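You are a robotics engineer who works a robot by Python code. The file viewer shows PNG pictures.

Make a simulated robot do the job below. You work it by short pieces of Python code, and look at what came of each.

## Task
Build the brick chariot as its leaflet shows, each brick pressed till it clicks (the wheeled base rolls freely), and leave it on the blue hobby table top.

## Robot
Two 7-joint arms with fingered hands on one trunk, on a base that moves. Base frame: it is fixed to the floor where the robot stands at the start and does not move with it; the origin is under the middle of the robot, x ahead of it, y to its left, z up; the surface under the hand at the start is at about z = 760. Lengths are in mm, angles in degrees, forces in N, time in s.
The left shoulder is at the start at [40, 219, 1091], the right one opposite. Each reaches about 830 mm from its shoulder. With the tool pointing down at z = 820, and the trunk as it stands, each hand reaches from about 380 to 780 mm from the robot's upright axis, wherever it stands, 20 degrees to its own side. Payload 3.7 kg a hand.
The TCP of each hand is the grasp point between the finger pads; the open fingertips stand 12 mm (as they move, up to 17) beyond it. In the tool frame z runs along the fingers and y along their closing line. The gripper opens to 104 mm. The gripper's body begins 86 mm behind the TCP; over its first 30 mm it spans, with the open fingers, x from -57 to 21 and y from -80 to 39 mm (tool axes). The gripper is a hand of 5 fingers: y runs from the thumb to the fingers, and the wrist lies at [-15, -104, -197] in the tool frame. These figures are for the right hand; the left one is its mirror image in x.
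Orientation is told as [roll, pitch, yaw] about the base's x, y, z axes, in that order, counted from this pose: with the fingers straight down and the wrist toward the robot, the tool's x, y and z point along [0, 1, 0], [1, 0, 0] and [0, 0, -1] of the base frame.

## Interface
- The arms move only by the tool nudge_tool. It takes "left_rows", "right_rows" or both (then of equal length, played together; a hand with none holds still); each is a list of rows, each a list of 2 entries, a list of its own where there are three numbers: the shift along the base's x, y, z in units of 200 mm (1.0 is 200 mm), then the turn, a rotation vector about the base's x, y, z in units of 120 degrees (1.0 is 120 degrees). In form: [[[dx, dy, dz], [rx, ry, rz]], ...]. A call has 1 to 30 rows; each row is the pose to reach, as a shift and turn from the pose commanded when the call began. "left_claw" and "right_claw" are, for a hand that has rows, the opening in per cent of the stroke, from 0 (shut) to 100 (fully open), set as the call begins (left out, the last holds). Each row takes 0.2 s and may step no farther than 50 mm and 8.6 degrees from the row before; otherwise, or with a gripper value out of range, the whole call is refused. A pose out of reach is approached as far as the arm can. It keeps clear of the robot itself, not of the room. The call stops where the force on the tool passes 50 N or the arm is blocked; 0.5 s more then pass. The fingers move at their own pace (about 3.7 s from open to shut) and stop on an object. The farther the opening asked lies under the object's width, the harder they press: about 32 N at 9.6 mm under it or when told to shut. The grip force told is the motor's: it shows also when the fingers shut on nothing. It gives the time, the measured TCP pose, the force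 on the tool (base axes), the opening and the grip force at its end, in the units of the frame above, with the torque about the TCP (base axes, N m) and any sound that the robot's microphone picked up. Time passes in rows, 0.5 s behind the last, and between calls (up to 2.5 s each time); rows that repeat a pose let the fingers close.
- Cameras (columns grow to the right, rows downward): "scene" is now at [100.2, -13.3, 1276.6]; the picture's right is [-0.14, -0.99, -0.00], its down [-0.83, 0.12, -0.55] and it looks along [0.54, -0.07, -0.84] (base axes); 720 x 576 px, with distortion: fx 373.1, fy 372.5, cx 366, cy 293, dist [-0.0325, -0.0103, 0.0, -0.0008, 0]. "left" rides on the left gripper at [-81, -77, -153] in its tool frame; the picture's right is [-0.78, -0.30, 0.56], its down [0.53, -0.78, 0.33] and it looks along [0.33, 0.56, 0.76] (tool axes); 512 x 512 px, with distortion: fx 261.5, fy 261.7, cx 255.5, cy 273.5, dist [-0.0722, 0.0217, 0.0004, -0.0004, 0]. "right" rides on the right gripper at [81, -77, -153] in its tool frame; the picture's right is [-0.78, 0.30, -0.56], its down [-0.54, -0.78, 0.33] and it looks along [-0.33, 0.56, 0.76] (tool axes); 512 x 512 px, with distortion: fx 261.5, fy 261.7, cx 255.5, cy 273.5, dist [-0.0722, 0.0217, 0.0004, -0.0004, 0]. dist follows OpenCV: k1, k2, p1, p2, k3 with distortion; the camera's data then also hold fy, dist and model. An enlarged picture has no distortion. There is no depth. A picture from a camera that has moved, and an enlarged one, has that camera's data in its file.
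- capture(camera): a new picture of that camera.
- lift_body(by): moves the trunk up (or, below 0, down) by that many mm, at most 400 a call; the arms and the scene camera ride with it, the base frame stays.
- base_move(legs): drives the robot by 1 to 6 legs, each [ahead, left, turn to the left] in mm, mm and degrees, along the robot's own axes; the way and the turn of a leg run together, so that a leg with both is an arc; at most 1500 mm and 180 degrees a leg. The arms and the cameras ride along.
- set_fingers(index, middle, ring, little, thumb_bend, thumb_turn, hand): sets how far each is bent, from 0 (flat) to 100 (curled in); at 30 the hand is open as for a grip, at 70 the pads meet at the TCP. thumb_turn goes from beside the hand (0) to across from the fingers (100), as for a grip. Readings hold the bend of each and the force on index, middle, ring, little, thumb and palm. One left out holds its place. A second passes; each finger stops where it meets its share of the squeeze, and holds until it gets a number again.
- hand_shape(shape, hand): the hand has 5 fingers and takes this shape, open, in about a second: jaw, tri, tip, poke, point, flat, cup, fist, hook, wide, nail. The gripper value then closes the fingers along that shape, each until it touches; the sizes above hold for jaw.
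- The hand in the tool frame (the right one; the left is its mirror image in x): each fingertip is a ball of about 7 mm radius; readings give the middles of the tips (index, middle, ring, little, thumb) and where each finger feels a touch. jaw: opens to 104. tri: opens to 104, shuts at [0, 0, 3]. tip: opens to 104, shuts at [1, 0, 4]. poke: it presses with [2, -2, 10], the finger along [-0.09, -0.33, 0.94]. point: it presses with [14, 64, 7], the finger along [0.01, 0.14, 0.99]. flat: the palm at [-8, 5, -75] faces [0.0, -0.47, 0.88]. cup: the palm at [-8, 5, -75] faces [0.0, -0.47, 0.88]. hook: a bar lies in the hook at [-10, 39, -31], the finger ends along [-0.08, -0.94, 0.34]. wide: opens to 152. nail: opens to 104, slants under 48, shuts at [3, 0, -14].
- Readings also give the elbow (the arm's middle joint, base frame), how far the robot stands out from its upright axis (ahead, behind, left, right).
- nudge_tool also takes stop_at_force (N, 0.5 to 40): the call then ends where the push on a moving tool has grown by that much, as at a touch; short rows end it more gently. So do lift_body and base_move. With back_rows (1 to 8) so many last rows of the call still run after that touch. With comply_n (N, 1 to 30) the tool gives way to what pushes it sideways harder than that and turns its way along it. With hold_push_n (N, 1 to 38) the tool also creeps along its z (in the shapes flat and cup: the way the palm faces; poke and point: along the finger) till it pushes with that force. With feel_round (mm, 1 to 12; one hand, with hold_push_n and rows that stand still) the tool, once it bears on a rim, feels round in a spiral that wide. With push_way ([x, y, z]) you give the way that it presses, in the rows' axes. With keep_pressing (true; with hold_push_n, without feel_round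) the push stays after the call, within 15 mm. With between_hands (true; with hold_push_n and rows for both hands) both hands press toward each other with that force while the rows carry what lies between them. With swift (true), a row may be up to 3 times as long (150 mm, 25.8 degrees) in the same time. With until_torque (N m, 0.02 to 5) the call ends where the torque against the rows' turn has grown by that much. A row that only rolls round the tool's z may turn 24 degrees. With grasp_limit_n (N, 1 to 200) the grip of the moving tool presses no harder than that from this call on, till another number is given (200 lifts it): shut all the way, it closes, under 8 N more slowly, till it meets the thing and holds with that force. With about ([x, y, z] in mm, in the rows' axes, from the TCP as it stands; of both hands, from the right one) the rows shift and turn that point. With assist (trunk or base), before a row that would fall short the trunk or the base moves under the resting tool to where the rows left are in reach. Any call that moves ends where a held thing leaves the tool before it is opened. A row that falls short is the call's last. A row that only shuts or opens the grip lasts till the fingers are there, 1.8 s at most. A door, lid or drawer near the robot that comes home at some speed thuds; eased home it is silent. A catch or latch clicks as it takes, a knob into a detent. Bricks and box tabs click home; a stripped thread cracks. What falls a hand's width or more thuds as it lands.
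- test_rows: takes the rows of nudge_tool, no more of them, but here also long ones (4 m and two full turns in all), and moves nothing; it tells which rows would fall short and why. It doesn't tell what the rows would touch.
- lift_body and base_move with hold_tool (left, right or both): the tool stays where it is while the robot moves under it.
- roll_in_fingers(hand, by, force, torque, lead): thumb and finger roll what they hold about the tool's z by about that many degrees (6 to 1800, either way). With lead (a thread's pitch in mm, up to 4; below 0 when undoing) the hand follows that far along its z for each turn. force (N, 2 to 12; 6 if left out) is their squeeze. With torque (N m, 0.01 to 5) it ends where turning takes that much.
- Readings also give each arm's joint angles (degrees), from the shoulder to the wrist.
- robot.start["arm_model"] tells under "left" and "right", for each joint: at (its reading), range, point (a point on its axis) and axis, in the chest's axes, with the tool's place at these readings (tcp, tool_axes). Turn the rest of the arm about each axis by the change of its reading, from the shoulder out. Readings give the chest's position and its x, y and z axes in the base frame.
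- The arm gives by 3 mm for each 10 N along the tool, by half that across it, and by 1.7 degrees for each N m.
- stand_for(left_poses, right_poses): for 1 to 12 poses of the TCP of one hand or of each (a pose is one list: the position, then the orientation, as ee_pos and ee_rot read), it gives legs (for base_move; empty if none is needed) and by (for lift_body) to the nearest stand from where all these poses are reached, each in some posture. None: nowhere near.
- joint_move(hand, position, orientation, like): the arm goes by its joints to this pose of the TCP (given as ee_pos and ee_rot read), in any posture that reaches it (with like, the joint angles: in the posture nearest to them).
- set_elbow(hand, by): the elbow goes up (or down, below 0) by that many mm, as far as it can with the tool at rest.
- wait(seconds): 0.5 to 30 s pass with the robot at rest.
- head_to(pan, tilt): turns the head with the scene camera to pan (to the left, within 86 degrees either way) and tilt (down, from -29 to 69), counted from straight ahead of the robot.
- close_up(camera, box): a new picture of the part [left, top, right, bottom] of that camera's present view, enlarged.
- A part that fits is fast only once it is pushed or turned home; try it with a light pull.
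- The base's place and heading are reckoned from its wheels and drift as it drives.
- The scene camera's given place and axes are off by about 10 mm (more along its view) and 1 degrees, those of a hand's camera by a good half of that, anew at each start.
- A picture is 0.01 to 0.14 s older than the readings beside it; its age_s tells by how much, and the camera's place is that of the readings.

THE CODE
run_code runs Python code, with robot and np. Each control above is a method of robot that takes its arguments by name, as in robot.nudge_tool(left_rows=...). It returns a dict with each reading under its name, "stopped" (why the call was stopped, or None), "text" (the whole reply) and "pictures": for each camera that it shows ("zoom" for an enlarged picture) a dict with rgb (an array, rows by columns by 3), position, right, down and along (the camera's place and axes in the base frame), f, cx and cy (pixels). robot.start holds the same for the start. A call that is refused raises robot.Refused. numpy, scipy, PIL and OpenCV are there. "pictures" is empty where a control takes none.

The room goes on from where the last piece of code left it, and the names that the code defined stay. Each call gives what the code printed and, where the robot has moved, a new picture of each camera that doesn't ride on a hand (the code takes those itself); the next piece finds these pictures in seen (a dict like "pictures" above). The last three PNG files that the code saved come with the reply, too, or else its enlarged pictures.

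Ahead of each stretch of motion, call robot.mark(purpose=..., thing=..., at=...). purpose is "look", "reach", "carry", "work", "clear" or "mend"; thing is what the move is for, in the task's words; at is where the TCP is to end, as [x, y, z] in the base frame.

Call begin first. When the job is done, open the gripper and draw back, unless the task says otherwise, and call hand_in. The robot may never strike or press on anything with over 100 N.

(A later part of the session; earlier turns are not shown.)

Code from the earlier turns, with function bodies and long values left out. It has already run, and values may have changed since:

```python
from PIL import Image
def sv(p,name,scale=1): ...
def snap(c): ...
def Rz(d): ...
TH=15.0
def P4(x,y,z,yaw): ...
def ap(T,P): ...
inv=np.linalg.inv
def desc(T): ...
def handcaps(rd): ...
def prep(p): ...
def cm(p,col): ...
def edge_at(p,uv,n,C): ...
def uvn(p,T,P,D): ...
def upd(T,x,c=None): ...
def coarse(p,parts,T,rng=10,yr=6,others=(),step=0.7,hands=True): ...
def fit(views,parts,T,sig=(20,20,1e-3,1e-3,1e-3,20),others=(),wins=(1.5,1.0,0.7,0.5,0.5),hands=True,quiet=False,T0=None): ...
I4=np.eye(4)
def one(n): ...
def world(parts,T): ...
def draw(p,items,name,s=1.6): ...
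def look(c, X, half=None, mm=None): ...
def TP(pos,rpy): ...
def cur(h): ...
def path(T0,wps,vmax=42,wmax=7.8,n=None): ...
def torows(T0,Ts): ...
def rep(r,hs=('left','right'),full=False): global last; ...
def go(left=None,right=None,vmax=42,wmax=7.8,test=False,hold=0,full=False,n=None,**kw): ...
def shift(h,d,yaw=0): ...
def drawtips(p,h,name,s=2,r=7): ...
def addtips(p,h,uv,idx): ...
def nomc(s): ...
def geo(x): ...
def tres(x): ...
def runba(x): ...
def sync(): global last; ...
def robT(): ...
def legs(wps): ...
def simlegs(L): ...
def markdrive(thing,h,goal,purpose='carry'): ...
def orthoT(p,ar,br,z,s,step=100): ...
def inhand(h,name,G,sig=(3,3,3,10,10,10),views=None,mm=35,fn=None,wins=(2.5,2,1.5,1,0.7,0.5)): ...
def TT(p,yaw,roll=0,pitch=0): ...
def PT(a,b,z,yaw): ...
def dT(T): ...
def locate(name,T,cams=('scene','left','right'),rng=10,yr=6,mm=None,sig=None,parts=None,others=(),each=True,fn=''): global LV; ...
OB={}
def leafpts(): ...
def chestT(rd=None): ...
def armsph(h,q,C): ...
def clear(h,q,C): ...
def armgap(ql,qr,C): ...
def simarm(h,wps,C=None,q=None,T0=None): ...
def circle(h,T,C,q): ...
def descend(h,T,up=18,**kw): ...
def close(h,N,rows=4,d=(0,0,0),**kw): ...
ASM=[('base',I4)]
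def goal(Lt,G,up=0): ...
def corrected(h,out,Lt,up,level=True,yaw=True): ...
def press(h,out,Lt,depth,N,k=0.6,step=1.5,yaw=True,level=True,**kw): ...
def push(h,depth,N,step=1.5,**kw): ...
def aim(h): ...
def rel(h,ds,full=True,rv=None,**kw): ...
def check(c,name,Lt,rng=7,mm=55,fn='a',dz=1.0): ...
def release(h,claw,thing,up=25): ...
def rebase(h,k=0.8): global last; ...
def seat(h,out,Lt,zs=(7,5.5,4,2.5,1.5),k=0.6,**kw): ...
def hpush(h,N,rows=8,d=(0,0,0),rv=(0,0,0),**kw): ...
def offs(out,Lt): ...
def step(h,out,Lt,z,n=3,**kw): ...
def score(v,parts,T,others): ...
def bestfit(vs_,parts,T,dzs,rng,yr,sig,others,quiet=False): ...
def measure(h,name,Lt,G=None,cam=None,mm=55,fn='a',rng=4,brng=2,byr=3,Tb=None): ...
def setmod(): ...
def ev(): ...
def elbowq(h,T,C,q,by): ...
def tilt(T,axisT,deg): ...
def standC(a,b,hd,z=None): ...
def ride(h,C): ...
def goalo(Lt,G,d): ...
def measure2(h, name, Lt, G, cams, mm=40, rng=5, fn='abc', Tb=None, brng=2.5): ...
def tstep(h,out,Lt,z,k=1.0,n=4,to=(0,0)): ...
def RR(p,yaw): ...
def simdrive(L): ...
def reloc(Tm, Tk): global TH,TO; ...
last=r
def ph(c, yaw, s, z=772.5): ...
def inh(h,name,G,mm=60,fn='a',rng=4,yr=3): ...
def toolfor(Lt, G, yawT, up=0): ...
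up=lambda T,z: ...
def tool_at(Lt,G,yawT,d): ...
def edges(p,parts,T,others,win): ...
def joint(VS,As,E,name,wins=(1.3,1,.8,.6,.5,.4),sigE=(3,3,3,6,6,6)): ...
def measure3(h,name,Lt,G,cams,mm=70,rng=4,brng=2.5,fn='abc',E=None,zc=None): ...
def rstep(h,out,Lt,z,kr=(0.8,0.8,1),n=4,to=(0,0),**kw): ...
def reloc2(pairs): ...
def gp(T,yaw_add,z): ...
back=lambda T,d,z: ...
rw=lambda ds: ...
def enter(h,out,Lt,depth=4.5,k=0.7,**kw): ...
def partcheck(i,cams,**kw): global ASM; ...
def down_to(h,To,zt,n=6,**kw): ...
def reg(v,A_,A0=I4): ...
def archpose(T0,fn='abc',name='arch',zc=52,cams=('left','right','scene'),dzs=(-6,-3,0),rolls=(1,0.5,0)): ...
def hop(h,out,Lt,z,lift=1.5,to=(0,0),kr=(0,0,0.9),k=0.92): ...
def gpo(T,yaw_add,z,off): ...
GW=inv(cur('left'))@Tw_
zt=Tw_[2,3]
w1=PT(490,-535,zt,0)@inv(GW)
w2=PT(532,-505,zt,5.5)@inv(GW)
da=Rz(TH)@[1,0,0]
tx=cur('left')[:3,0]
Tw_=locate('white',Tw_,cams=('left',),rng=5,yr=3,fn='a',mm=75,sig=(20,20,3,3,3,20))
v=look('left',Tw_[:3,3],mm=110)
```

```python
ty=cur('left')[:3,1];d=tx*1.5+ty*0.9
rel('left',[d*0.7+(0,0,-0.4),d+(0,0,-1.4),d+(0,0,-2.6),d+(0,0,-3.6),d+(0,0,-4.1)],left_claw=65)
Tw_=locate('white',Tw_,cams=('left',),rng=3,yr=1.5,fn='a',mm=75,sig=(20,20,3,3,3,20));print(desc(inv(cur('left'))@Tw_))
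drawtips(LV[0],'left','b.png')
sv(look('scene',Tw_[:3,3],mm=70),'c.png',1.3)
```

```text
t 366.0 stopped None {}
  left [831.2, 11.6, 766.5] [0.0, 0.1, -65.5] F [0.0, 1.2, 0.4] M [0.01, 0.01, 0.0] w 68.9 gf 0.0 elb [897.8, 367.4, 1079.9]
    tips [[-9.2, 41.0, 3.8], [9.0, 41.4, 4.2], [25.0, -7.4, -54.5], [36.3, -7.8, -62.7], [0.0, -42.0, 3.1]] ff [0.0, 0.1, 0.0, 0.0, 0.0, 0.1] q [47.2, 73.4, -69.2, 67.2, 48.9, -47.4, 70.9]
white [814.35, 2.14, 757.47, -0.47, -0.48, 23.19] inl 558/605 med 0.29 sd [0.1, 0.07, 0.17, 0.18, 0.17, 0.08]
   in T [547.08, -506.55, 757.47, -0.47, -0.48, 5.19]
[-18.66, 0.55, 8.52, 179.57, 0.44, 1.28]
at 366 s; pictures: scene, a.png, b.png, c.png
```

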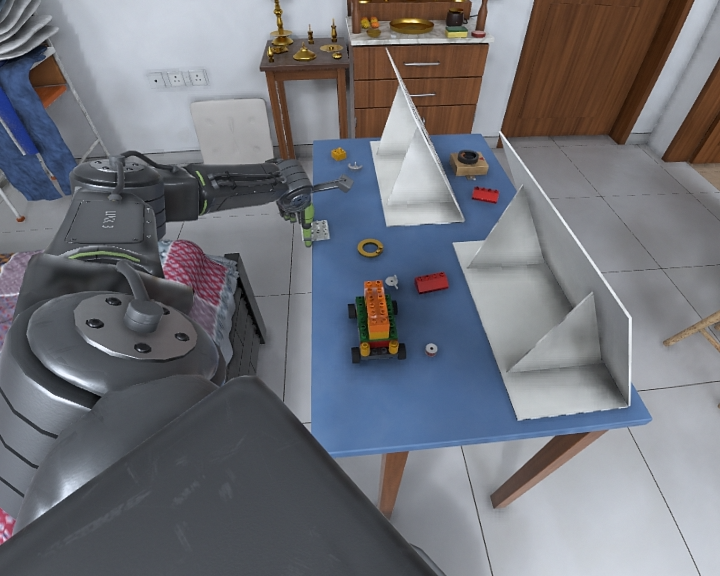

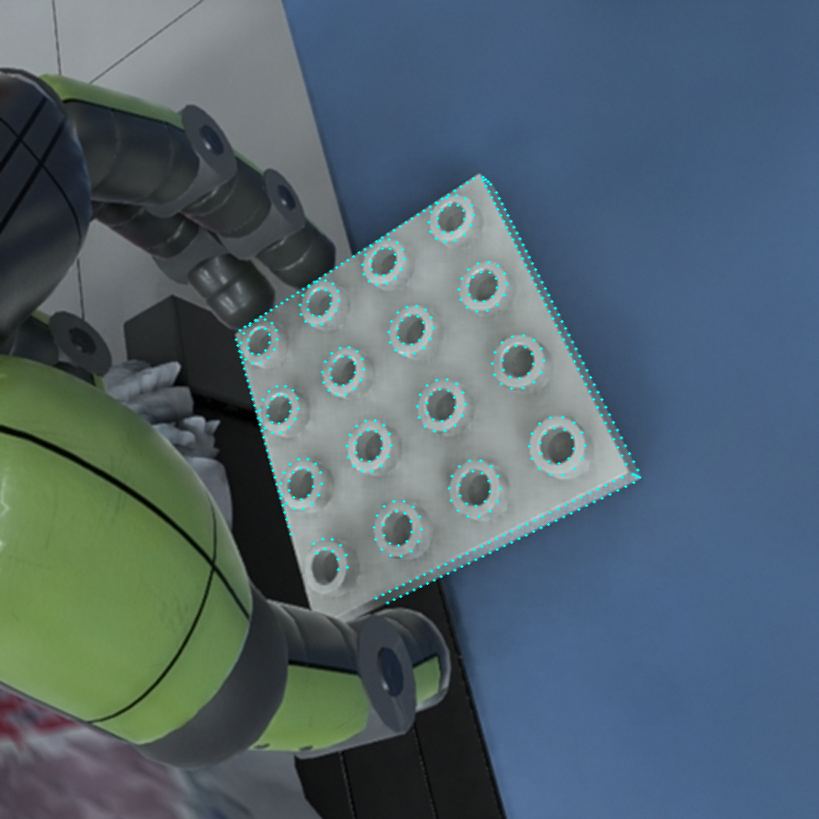

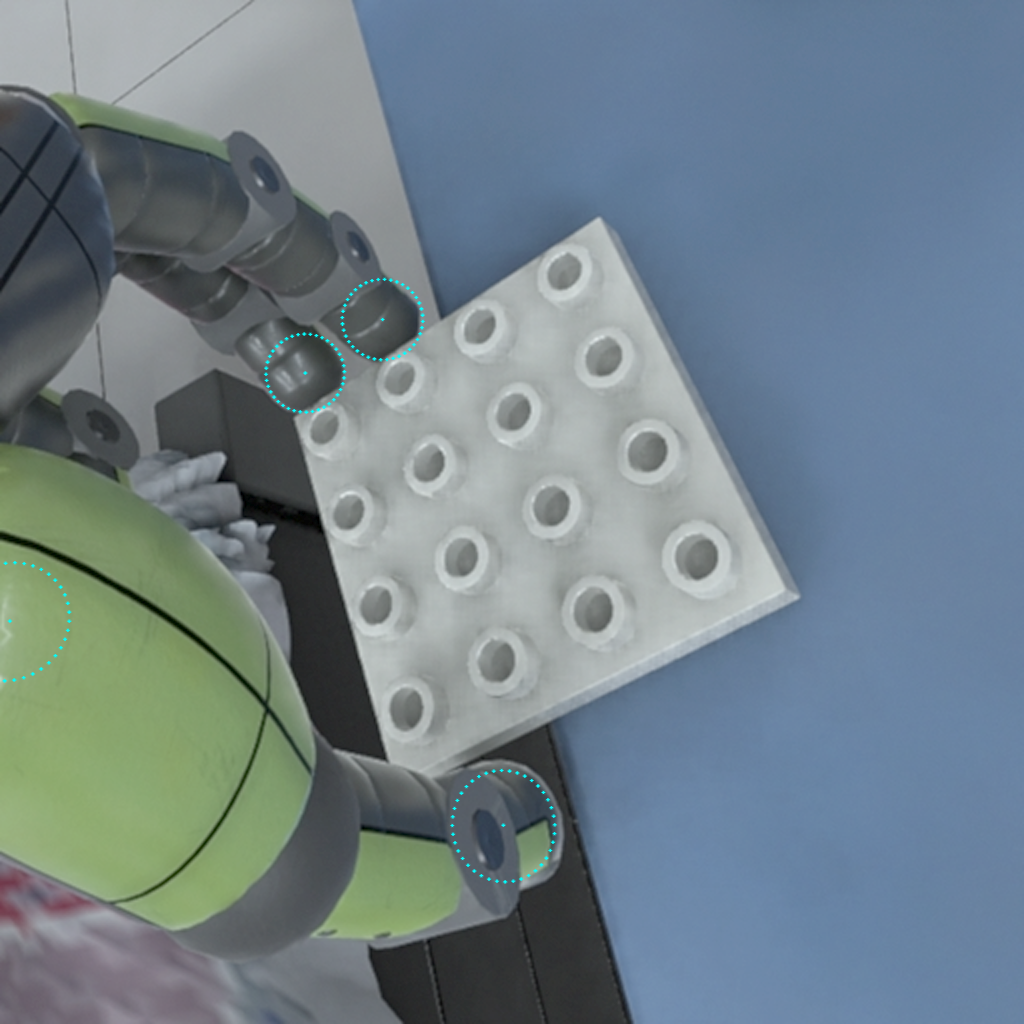

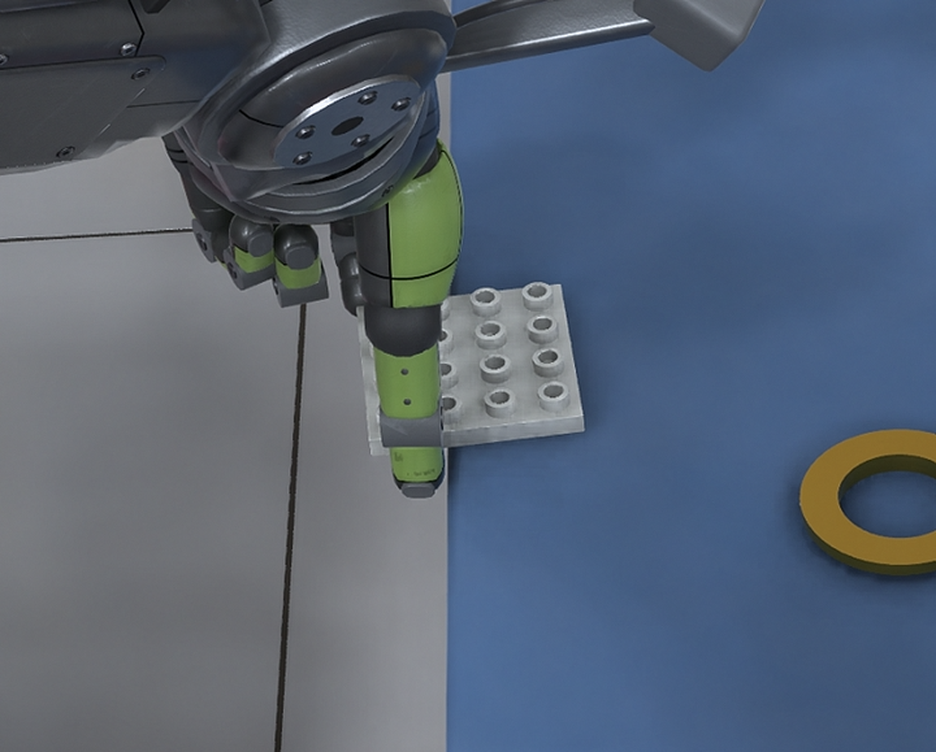

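```python
rel('left',[(0,0,-0.5),(0,0,-0.8)],full=False)
close('left',10,rows=4)
GW=inh('left','white',inv(cur('left'))@Tw_,mm=70,fn='a',rng=3,yr=4.5);print(last['left_touch'])
sv(look('scene',Tw_[:3,3],mm=70),'c.png',1.3)
```

```text
t 366.7 stopped None {}
  left [832.9, 12.1, 765.8] [0.0, 0.1, -65.5] F [0.1, 0.0, 0.6] M [-0.05, 0.03, 0.0] w 68.9 gf 0.0 elb [897.7, 367.5, 1082.3]
t 368.5 stopped None {'left_mean force': [-0.03, -0.1, -0.19], 'right_mean force': [-0.06, -0.28, -0.09]}
  left [832.7, 12.0, 765.8] [0.0, 0.1, -65.5] F [0.0, 0.0, -0.3] M [0.02, 0.04, 0.02] w 59.0 gf 10.2 elb [897.7, 367.5, 1082.3]
    tips [[-8.8, 34.7, 4.3], [8.6, 36.7, 3.8], [25.0, -6.9, -63.5], [35.7, -7.9, -67.6], [0.5, -38.0, 2.8]] ff [4.5, 4.7, 0.0, 0.0, 9.3, 0.0] q [47.0, 73.4, -69.2, 67.1, 48.9, -47.2, 71.0]
white [813.12, 4.01, 758.68, -0.68, -0.95, 24.14] inl 551/591 med 0.31 sd [0.09, 0.06, 0.15, 0.18, 0.16, 0.07]
   G [-19.57, -0.68, 6.56, 179.35, 0.85, 0.29]
[[-8.8, 31.3, 3.3], [8.5, 31.5, 3.6], None, None, [-0.3, -33.3, 3.9]]
at 369 s; pictures: scene, a.png, c.png
```

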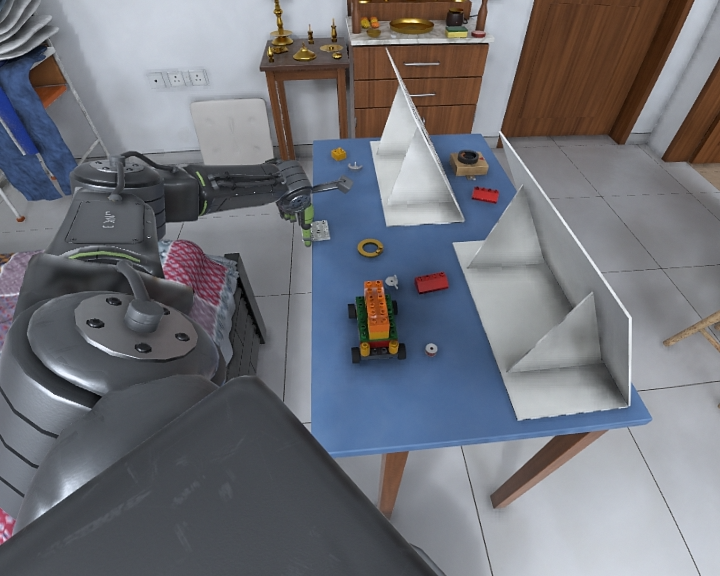

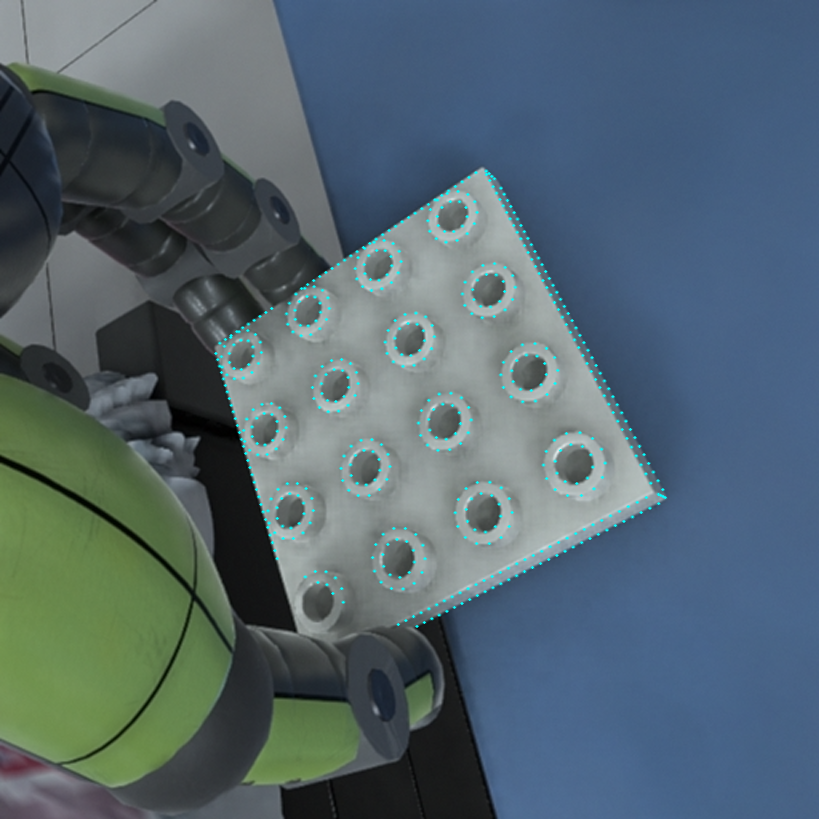

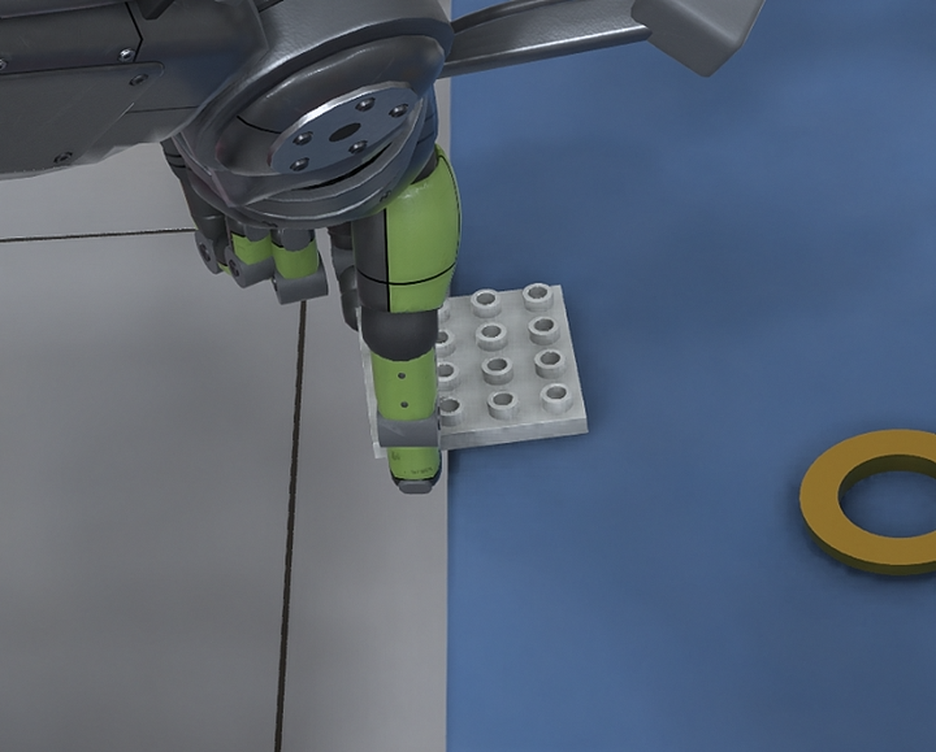

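```python
L_w=P4(0,0,74.0,0)
OB['base']=locate('base',OB['base'],cams=('scene',),rng=4,yr=1.5,mm=90,parts=ASM)
Tl=goal(L_w,GW);Tl=toolfor(L_w,GW,dT(Tl)[5]-90);print(dT(Tl),desc(inv(OB['base'])@Tl@GW))
robot.mark(purpose='carry',thing='white plate',at=Tl[:3,3].round(1).tolist())
wl=[shift('left',(0,0,18)),TT((520,-480,815),-92),TT((470,-340,895),-145),up(Tl,34),up(Tl,11)];simarm('left',wl)
r=go(left=wl,vmax=24,wmax=6.5,hold=1);sync()
GW,out=measure3('left','white',L_w,GW,('left','scene'),mm=72,zc=60,fn='ab')
sv(snap('right'),'c.png',1.5)
```

```text
arch [612.44, 258.19, 780.8, -0.0, 0.0, -71.41] inl 1546/1892 med 0.47 sd [0.02, 0.03, 0.0, 0.0, 0.0, 0.03]
   in T [434.18, -200.64, 780.8, -0.0, 0.0, -89.41]
[433.8, -220.21, 861.36, 180.0, 0.0, -89.1] [0.0, -0.0, 74.0, -0.65, -0.85, 0.01]
left err 0 clear 143 elbowT [ 810. -157. 1151.] q [ 51.  92. -68. 118.  93. -38. -17.]
t 373.0 stopped None {}
  left [619.0, 238.6, 872.0] [-0.3, 0.1, -161.2] F [0.2, -0.1, -0.5] M [0.0, -0.01, -0.02] w 59.0 gf 10.0 elb [953.9, 417.7, 1155.0]
  single [-0.07, 1.03, 11.34, -0.75, -0.5, -0.06]
   try [-0.19, 1.15, 11.38, -0.47, -0.52, -0.11] score 5.685 med 0.41
   try [-0.18, 1.15, 11.4, -0.47, -0.48, -0.11] score 5.686 med 0.41
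   try [-0.17, 1.16, 11.42, -0.47, -0.45, -0.11] score 5.687 med 0.41
>> offset [-0.17, 1.16, 11.42, -0.47, -0.45, -0.11] sd [0.09, 0.07, 0.15, 0.14, 0.14, 0.07]
   bases [[434.96, -200.22, 780.2, 0.17, 0.16, -89.33], [434.14, -201.48, 779.4, 0.05, 0.12, -89.38]]
   G [-19.84, -0.82, 6.23, 179.69, 0.7, 0.32]
at 373 s; pictures: scene, a.png, b.png, c.png
```

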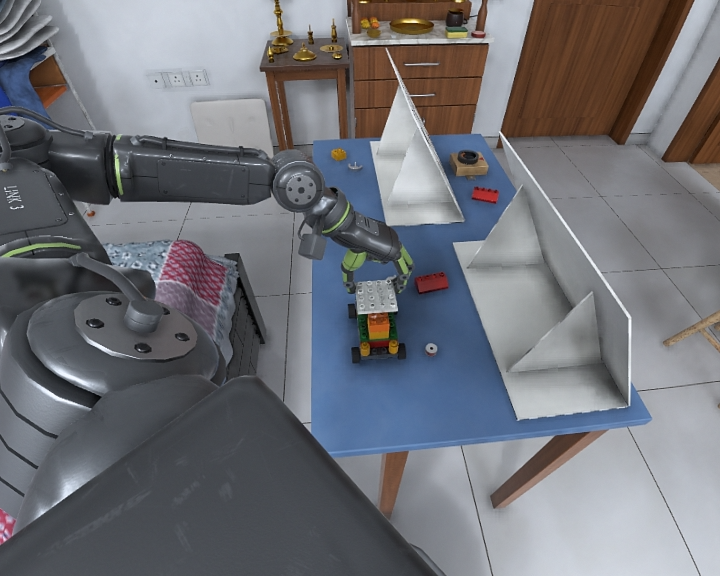

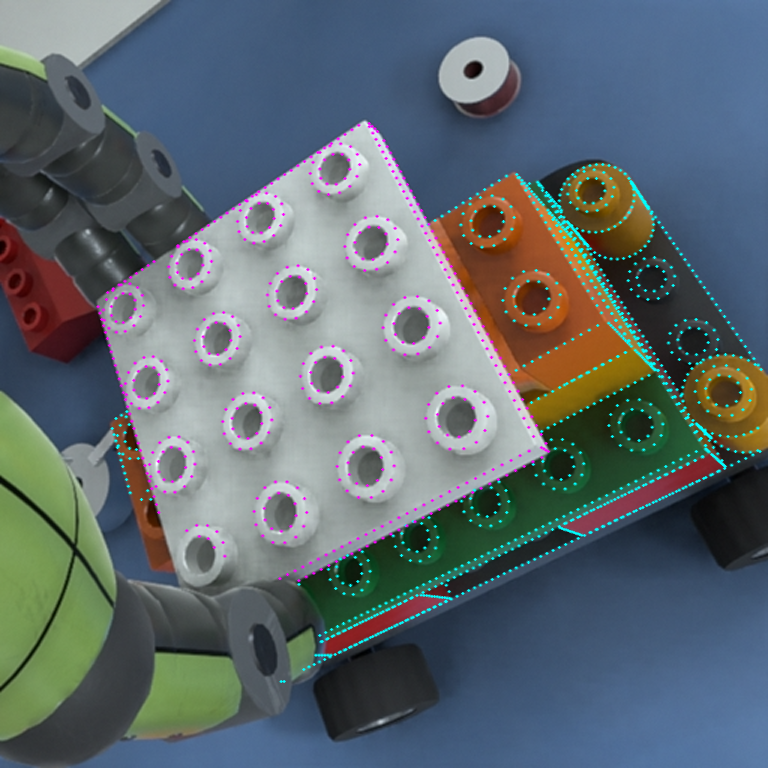

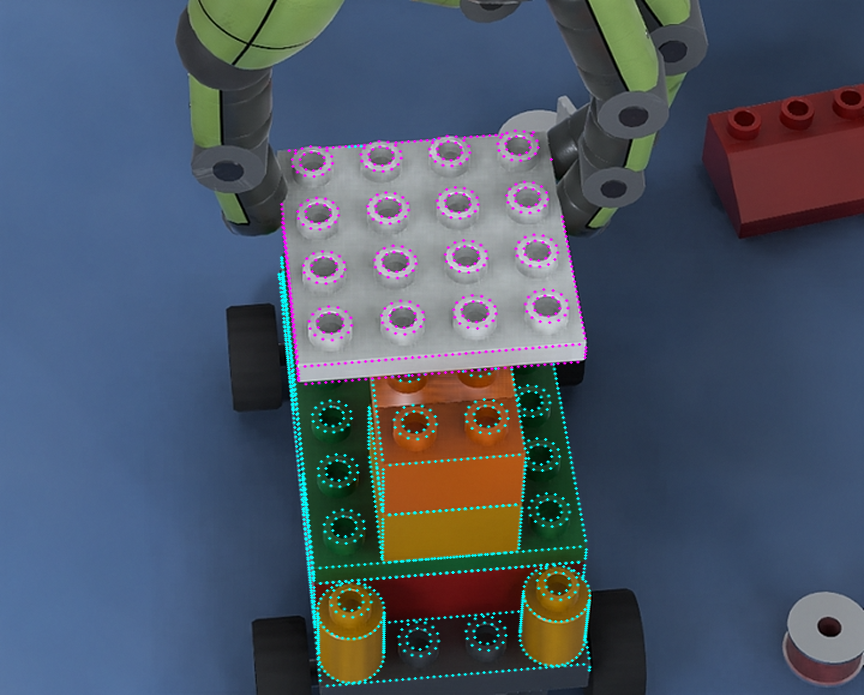

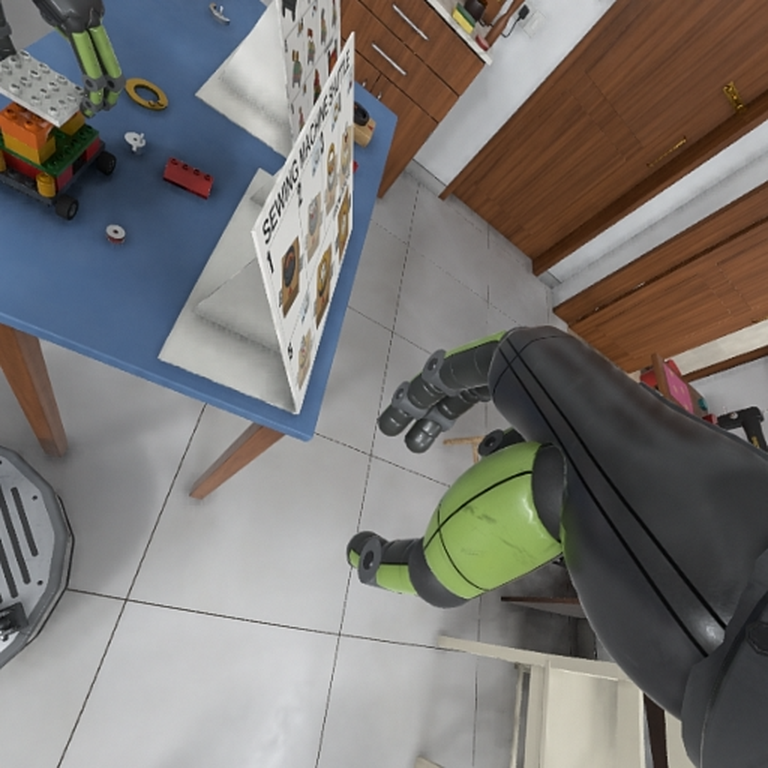

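```python
tstep('left',out,L_w,5.3,k=0.85,n=5,to=(0.15,0))
GW,out=measure3('left','white',L_w,GW,('left','scene','right'),mm=72,zc=60,fn='abc')
```

```text
t 374.2 stopped None {}
  left [618.5, 237.6, 867.2] [-0.3, 0.1, -161.2] F [0.0, -0.1, 0.6] M [-0.01, -0.02, 0.0] w 58.9 gf 10.0 elb [953.4, 416.7, 1153.1]
  single [0.12, 0.11, 6.25, -0.67, -0.52, -0.02]
   try [0.09, 0.19, 6.4, -0.33, -0.29, -0.06] score 8.624 med 0.39
   try [0.09, 0.19, 6.4, -0.33, -0.29, -0.06] score 8.624 med 0.39
   try [0.09, 0.19, 6.4, -0.33, -0.29, -0.06] score 8.623 med 0.39
>> offset [0.09, 0.19, 6.4, -0.33, -0.29, -0.06] sd [0.06, 0.04, 0.07, 0.1, 0.09, 0.05]
   bases [[433.29, -200.08, 780.05, 0.02, -0.04, -89.43], [434.01, -201.77, 779.47, 0.04, -0.1, -89.4], [436.27, -201.37, 778.03, 0.13, -0.08, -89.48]]
   G [-19.87, -0.84, 6.17, 179.76, 0.59, 0.3]
at 374 s; pictures: scene, a.png, b.png, c.png
```

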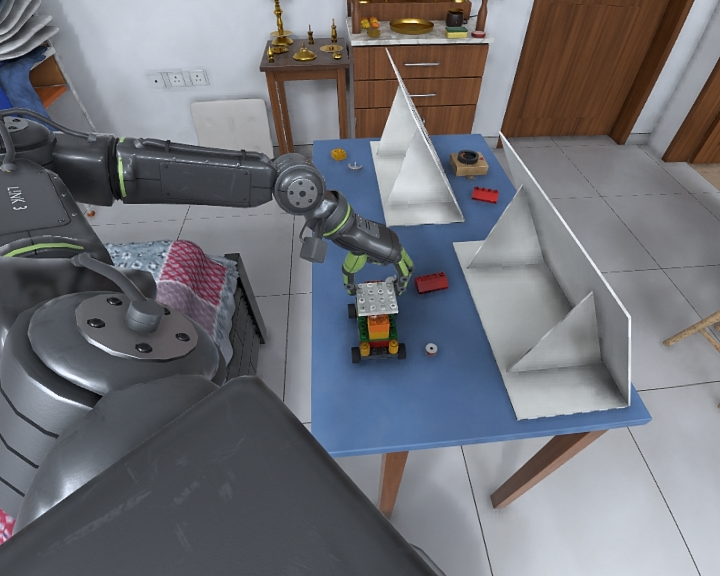

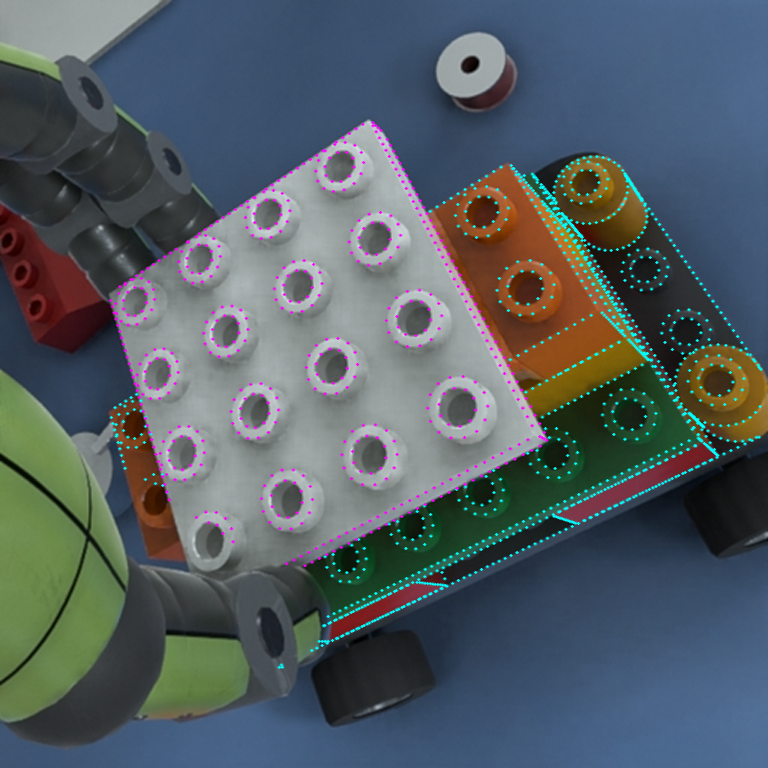

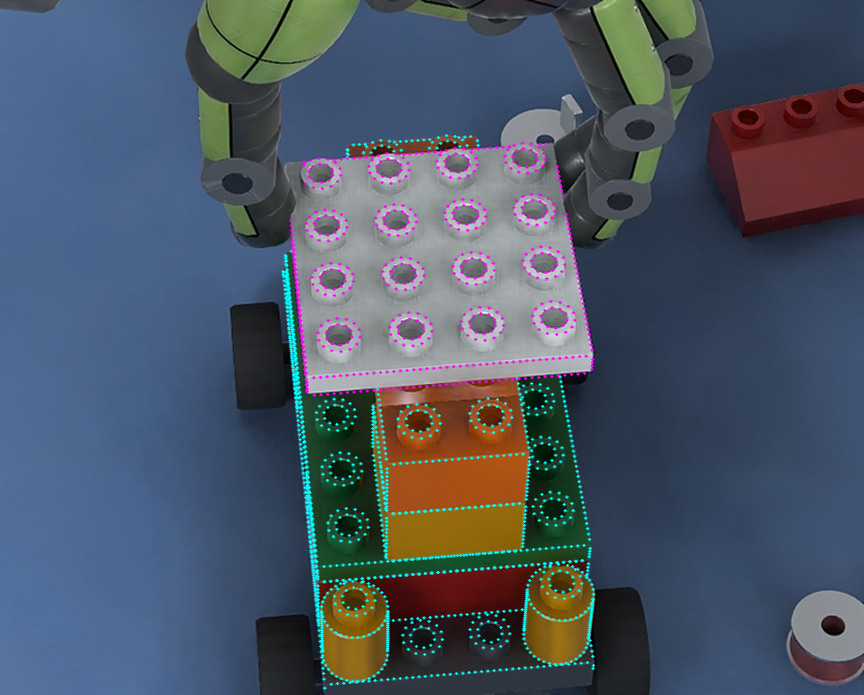

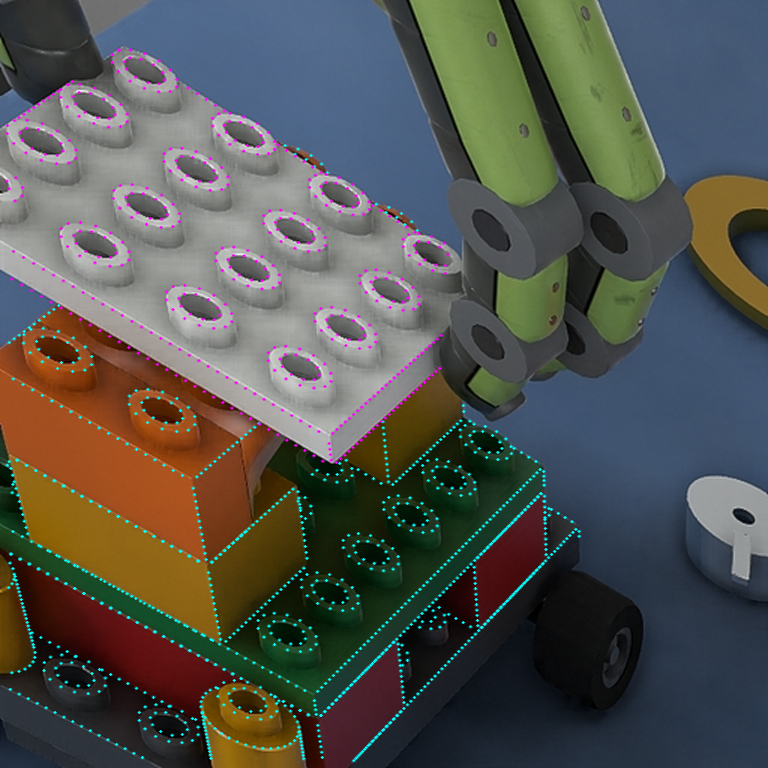

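```python
robot.mark(purpose='work',thing='white plate',at=(cur('left')[:3,3]-[0,0,3.4]).round(1).tolist())
rel('left',[(0,0,-z) for z in (0.8,1.7,2.6,3.5,4.4,5.2)])
GW,out=measure3('left','white',L_w,GW,('left','scene','right'),mm=72,zc=60,fn='abc')
```

```text
t 375.7 stopped None {}
  left [618.5, 238.7, 863.7] [-0.2, 0.0, -161.2] F [0.7, 0.0, 5.1] M [0.02, -0.02, -0.01] w 58.3 gf 9.5 elb [953.2, 416.7, 1152.4]
    tips [[-10.0, 34.4, 4.6], [9.0, 35.1, 4.1], [25.4, -5.1, -65.8], [36.4, -4.4, -70.7], [0.5, -38.0, 2.8]] ff [4.2, 4.3, 0.1, 0.0, 9.3, 0.0] q [46.3, 91.8, -65.3, 117.1, 94.3, -36.8, -19.1]
  single [0.07, -0.06, 3.46, -0.38, 0.81, 0.09]
   try [0.03, 0.04, 3.65, 0.06, 0.95, 0.08] score 8.562 med 0.39
   try [0.03, 0.04, 3.65, 0.06, 0.95, 0.08] score 8.562 med 0.39
   try [0.03, 0.04, 3.65, 0.06, 0.95, 0.08] score 8.561 med 0.40
>> offset [0.03, 0.04, 3.65, 0.06, 0.95, 0.08] sd [0.06, 0.04, 0.07, 0.1, 0.09, 0.05]
   bases [[433.83, -200.45, 779.89, 0.08, -0.0, -89.37], [434.07, -201.58, 779.58, 0.05, -0.13, -89.39], [436.22, -201.07, 778.23, 0.12, -0.11, -89.46]]
   G [-20.1, -0.88, 5.21, -179.79, -0.72, 0.12]
at 376 s; pictures: scene, a.png, b.png, c.png
```

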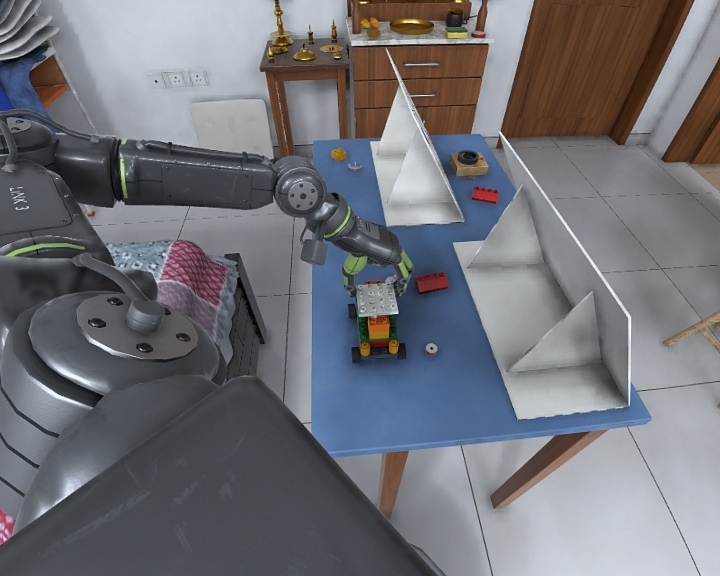

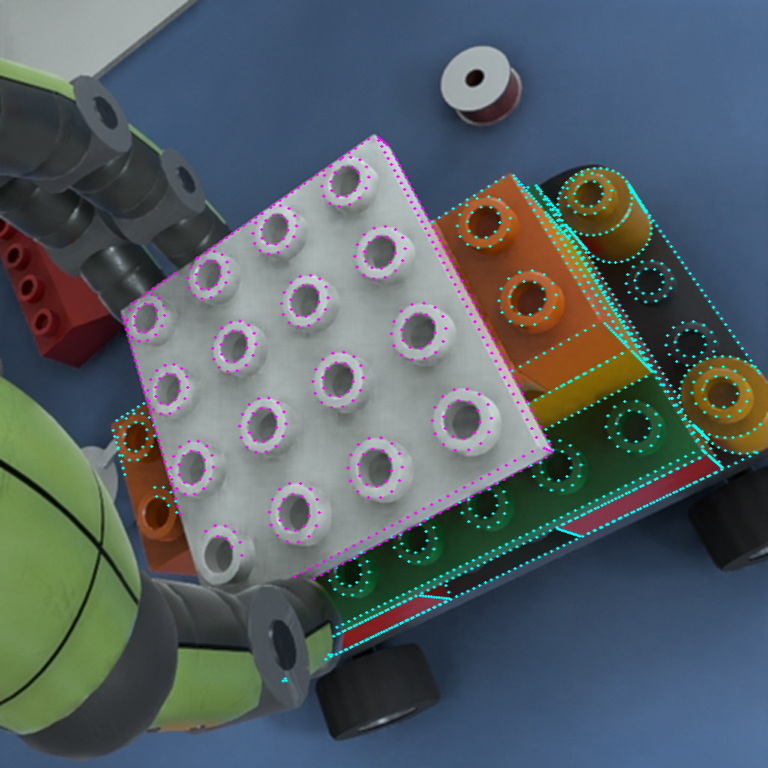

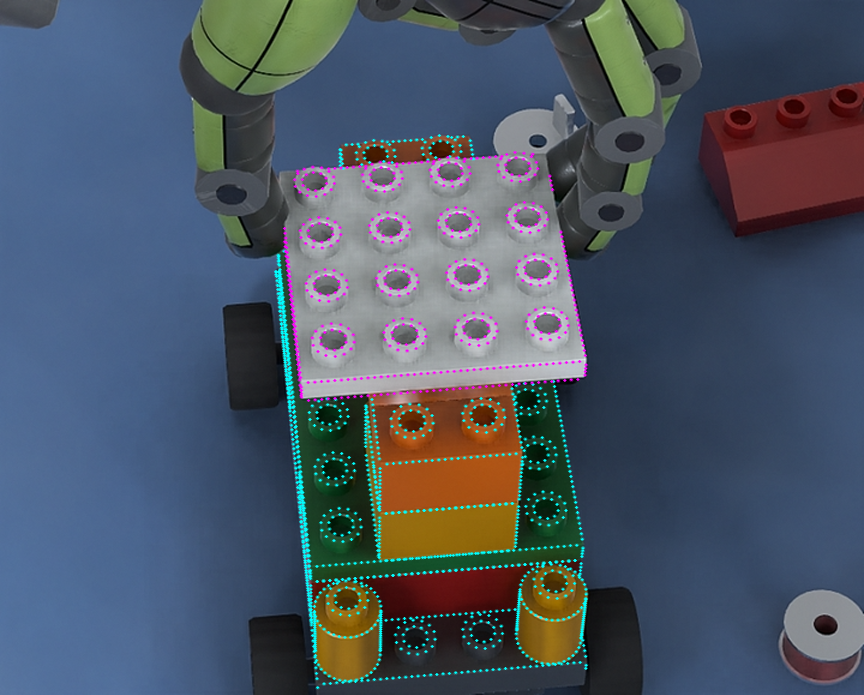

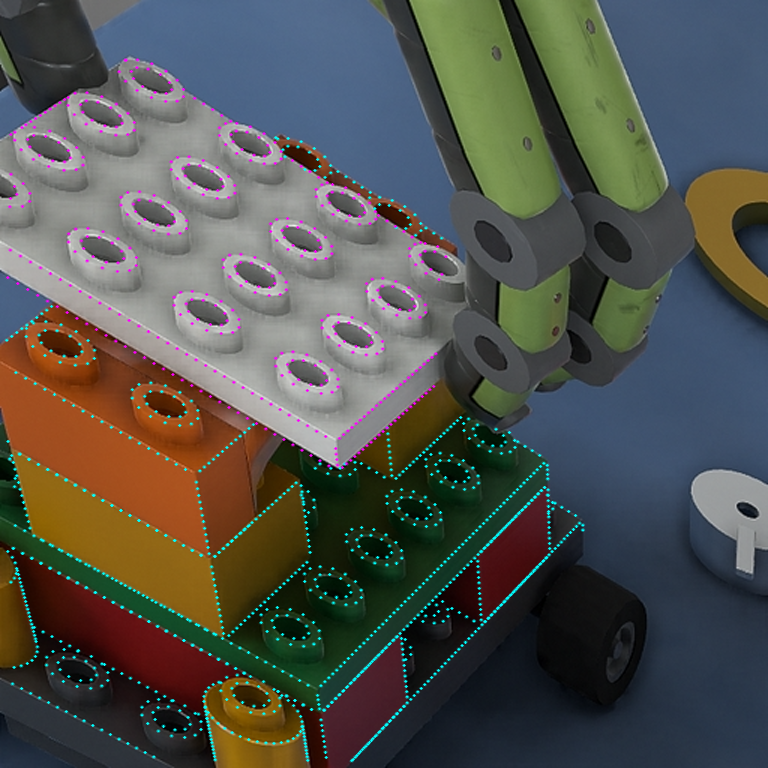

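```python
Tp=toolfor(P4(0,3,74+3.6+10.9+12+5,0),I4,-179.3)
robot.mark(purpose='reach',thing='white plate',at=Tp[:3,3].round(1).tolist())
rel('left',[(0,0,1.5),(0,0,2.6),(0,0,3.0),(0,0,8),(0,0,19),(0,0,29)],full=False,left_claw=68)
r=go(left=[up(Tp,3),Tp],n=9,left_claw=0,grasp_limit_n=30,full=True);sync()
_,out=measure3('left','white',L_w,GW,('left','scene','right'),mm=72,zc=60,fn='ac',E=P4(0,0,77.5,0))
TL=ap(inv(out[0][0])@cur('left'),last['left_fingertips']);print('tips local',TL.round(1))
```

```text
t 377.4 stopped None {}
  left [619.3, 239.5, 891.1] [-0.3, 0.1, -161.2] F [0.0, -0.3, 0.3] M [0.0, -0.01, 0.0] w 71.4 gf 0.1 elb [956.6, 424.2, 1159.4]
t 379.7 stopped None {}
  left [615.2, 257.6, 888.4] [0.2, 0.0, -161.1] F [0.9, -0.5, 0.2] M [0.03, -0.02, 0.05] w 9.2 gf 0.0 elb [956.9, 428.0, 1164.6]
    tips [[-9.2, 8.9, 4.4], [8.8, 10.2, 4.5], [25.0, -7.0, -56.2], [37.3, -7.7, -62.4], [0.3, -16.2, 2.6]] ff [0.1, 0.0, 0.0, 0.0, 0.0, 0.0] q [47.3, 95.1, -63.2, 123.0, 92.5, -38.5, -13.8]
  single [0.15, 0.01, 3.51, -0.41, 0.79, 0.0]
   try [0.09, 0.09, 3.66, 0.06, 1.03, 0.09] score 8.289 med 0.46
   try [0.08, 0.1, 3.66, 0.07, 1.0, 0.09] score 8.291 med 0.45
   try [0.08, 0.09, 3.66, 0.07, 0.99, 0.09] score 8.290 med 0.45
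>> offset [0.08, 0.1, 3.66, 0.07, 1.0, 0.09] sd [0.08, 0.05, 0.09, 0.13, 0.12, 0.07]
   bases [[433.03, -199.72, 780.65, 0.08, 0.04, -89.5], [434.17, -201.07, 779.76, 0.05, 0.25, -89.38], [436.31, -201.22, 778.17, 0.12, -0.12, -89.47]]
   G [-1.1, 2.15, 29.83, -179.73, -1.16, 0.18]
tips local [[ -8.1  -6.6 103.1]
 [  9.9  -7.8 103. ]
 [ 25.9   9.7 163.7]
 [ 38.2  10.5 170. ]
 [  1.3  18.6 104.8]]
at 380 s; pictures: scene, a.png, c.png
```

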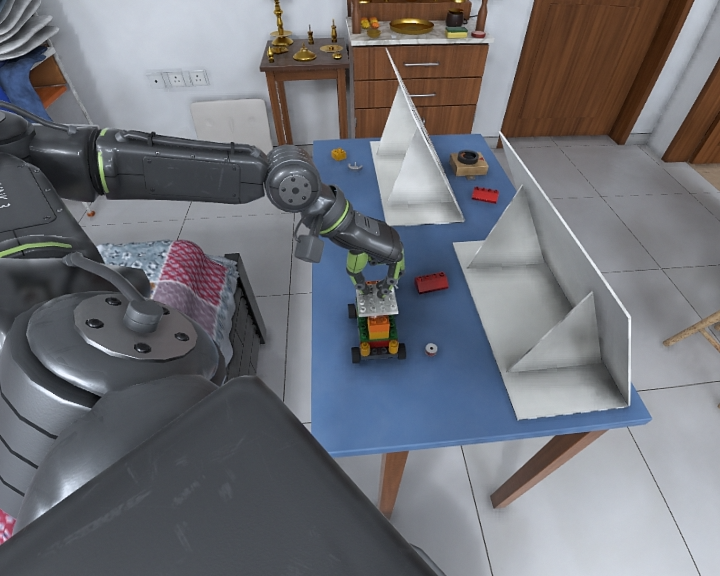

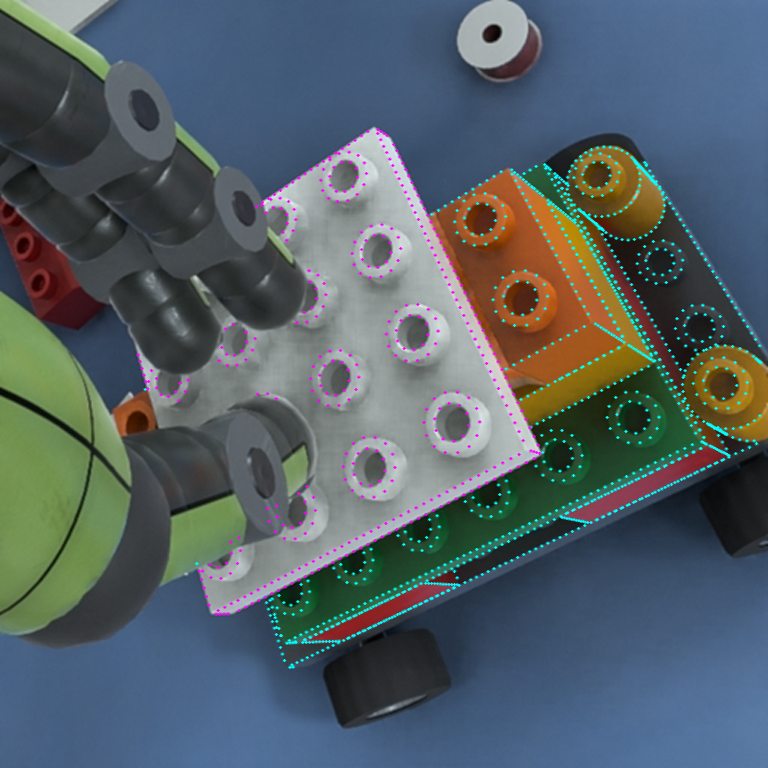

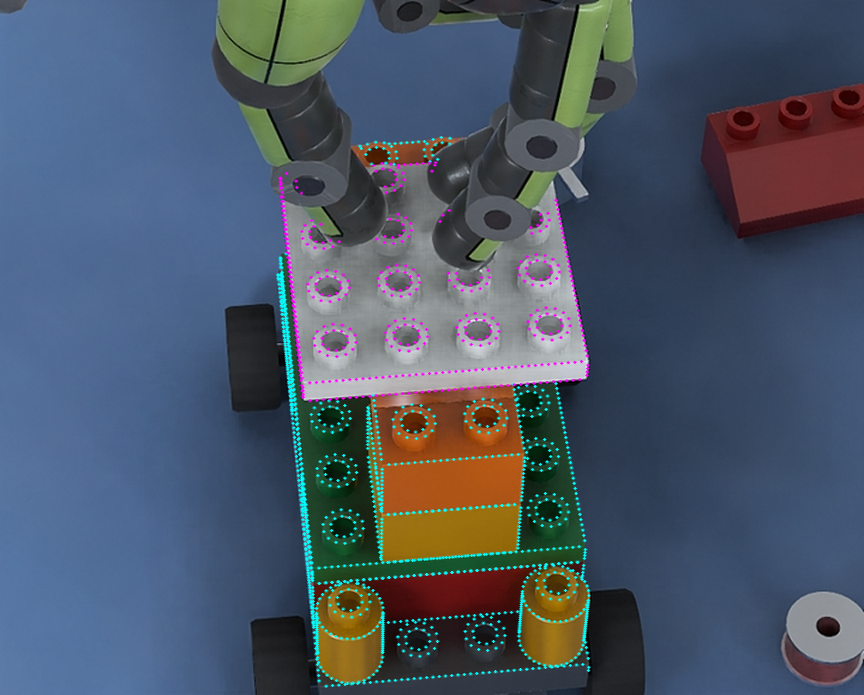

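```python
robot.mark(purpose='work',thing='white plate',at=(cur('left')[:3,3]-[0,0,11]).round(1).tolist())
d=OB['base'][:3,:3]@[-1.2,0.3,0]
rel('left',[d*.5+(0,0,-1),d+(0,0,-2.5),d+(0,0,-4.5),d+(0,0,-6.5),d+(0,0,-8.5)],left_claw=0)
r=hpush('left',29,rows=9)
_,out=measure3('left','white',L_w,GW,('left','scene','right'),mm=72,zc=60,fn='abc',E=P4(0,0,74.8,0))
```

```text
t 381.3 stopped None {}
  left [613.1, 258.7, 880.3] [0.2, -0.1, -161.1] F [-0.1, 0.1, 2.6] M [0.0, 0.0, -0.04] w 0.0 gf 28.0 elb [958.9, 423.8, 1161.7]
    tips [[-7.7, 2.7, 3.4], [8.1, 1.3, 2.9], [24.7, -5.8, -61.7], [35.4, -5.8, -68.3], [-0.8, -1.2, 2.3]] ff [0.0, 0.0, 0.1, 0.0, 0.0, 0.1] q [46.4, 94.5, -63.9, 122.8, 91.1, -37.2, -13.4]
t 383.5 stopped None {'left_mean force': [1.68, 0.58, 22.07], 'right_mean force': [-0.12, 0.01, 0.26], 'heard': 'click'}
  left [612.4, 258.8, 875.3] [0.9, -0.8, -161.2] F [2.7, 0.5, 28.9] M [-0.02, -0.05, -0.06] w 0.0 gf 5.3 elb [959.0, 423.6, 1158.9]
    tips [[-8.6, -0.9, 2.4], [9.0, -0.8, 1.4], [25.1, -7.4, -59.3], [36.4, -8.2, -65.0], [-0.2, -1.7, 1.3]] ff [0.0, 0.0, 0.0, 0.0, 0.1, 0.0] q [45.4, 94.0, -64.5, 122.3, 89.8, -35.2, -13.4]
  single [0.11, 0.04, 0.06, -0.44, -0.66, 0.15]
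   try [-0.0, 0.1, 0.09, 0.09, -0.32, 0.17] score 8.338 med 0.42
   try [0.0, 0.1, 0.1, 0.1, -0.31, 0.16] score 8.339 med 0.42
   try [0.0, 0.1, 0.1, 0.1, -0.31, 0.16] score 8.339 med 0.42
>> offset [0.0, 0.1, 0.1, 0.1, -0.31, 0.16] sd [0.07, 0.04, 0.08, 0.11, 0.11, 0.06]
   bases [[433.54, -198.83, 781.1, 0.12, -0.07, -89.4], [433.98, -199.48, 779.61, 0.03, -0.06, -89.38], [435.16, -199.94, 779.0, 0.1, -0.07, -89.45]]
   G [-1.84, -0.86, 19.45, -178.85, -0.55, 0.07]
at 384 s; pictures: scene, a.png, b.png, c.png
```

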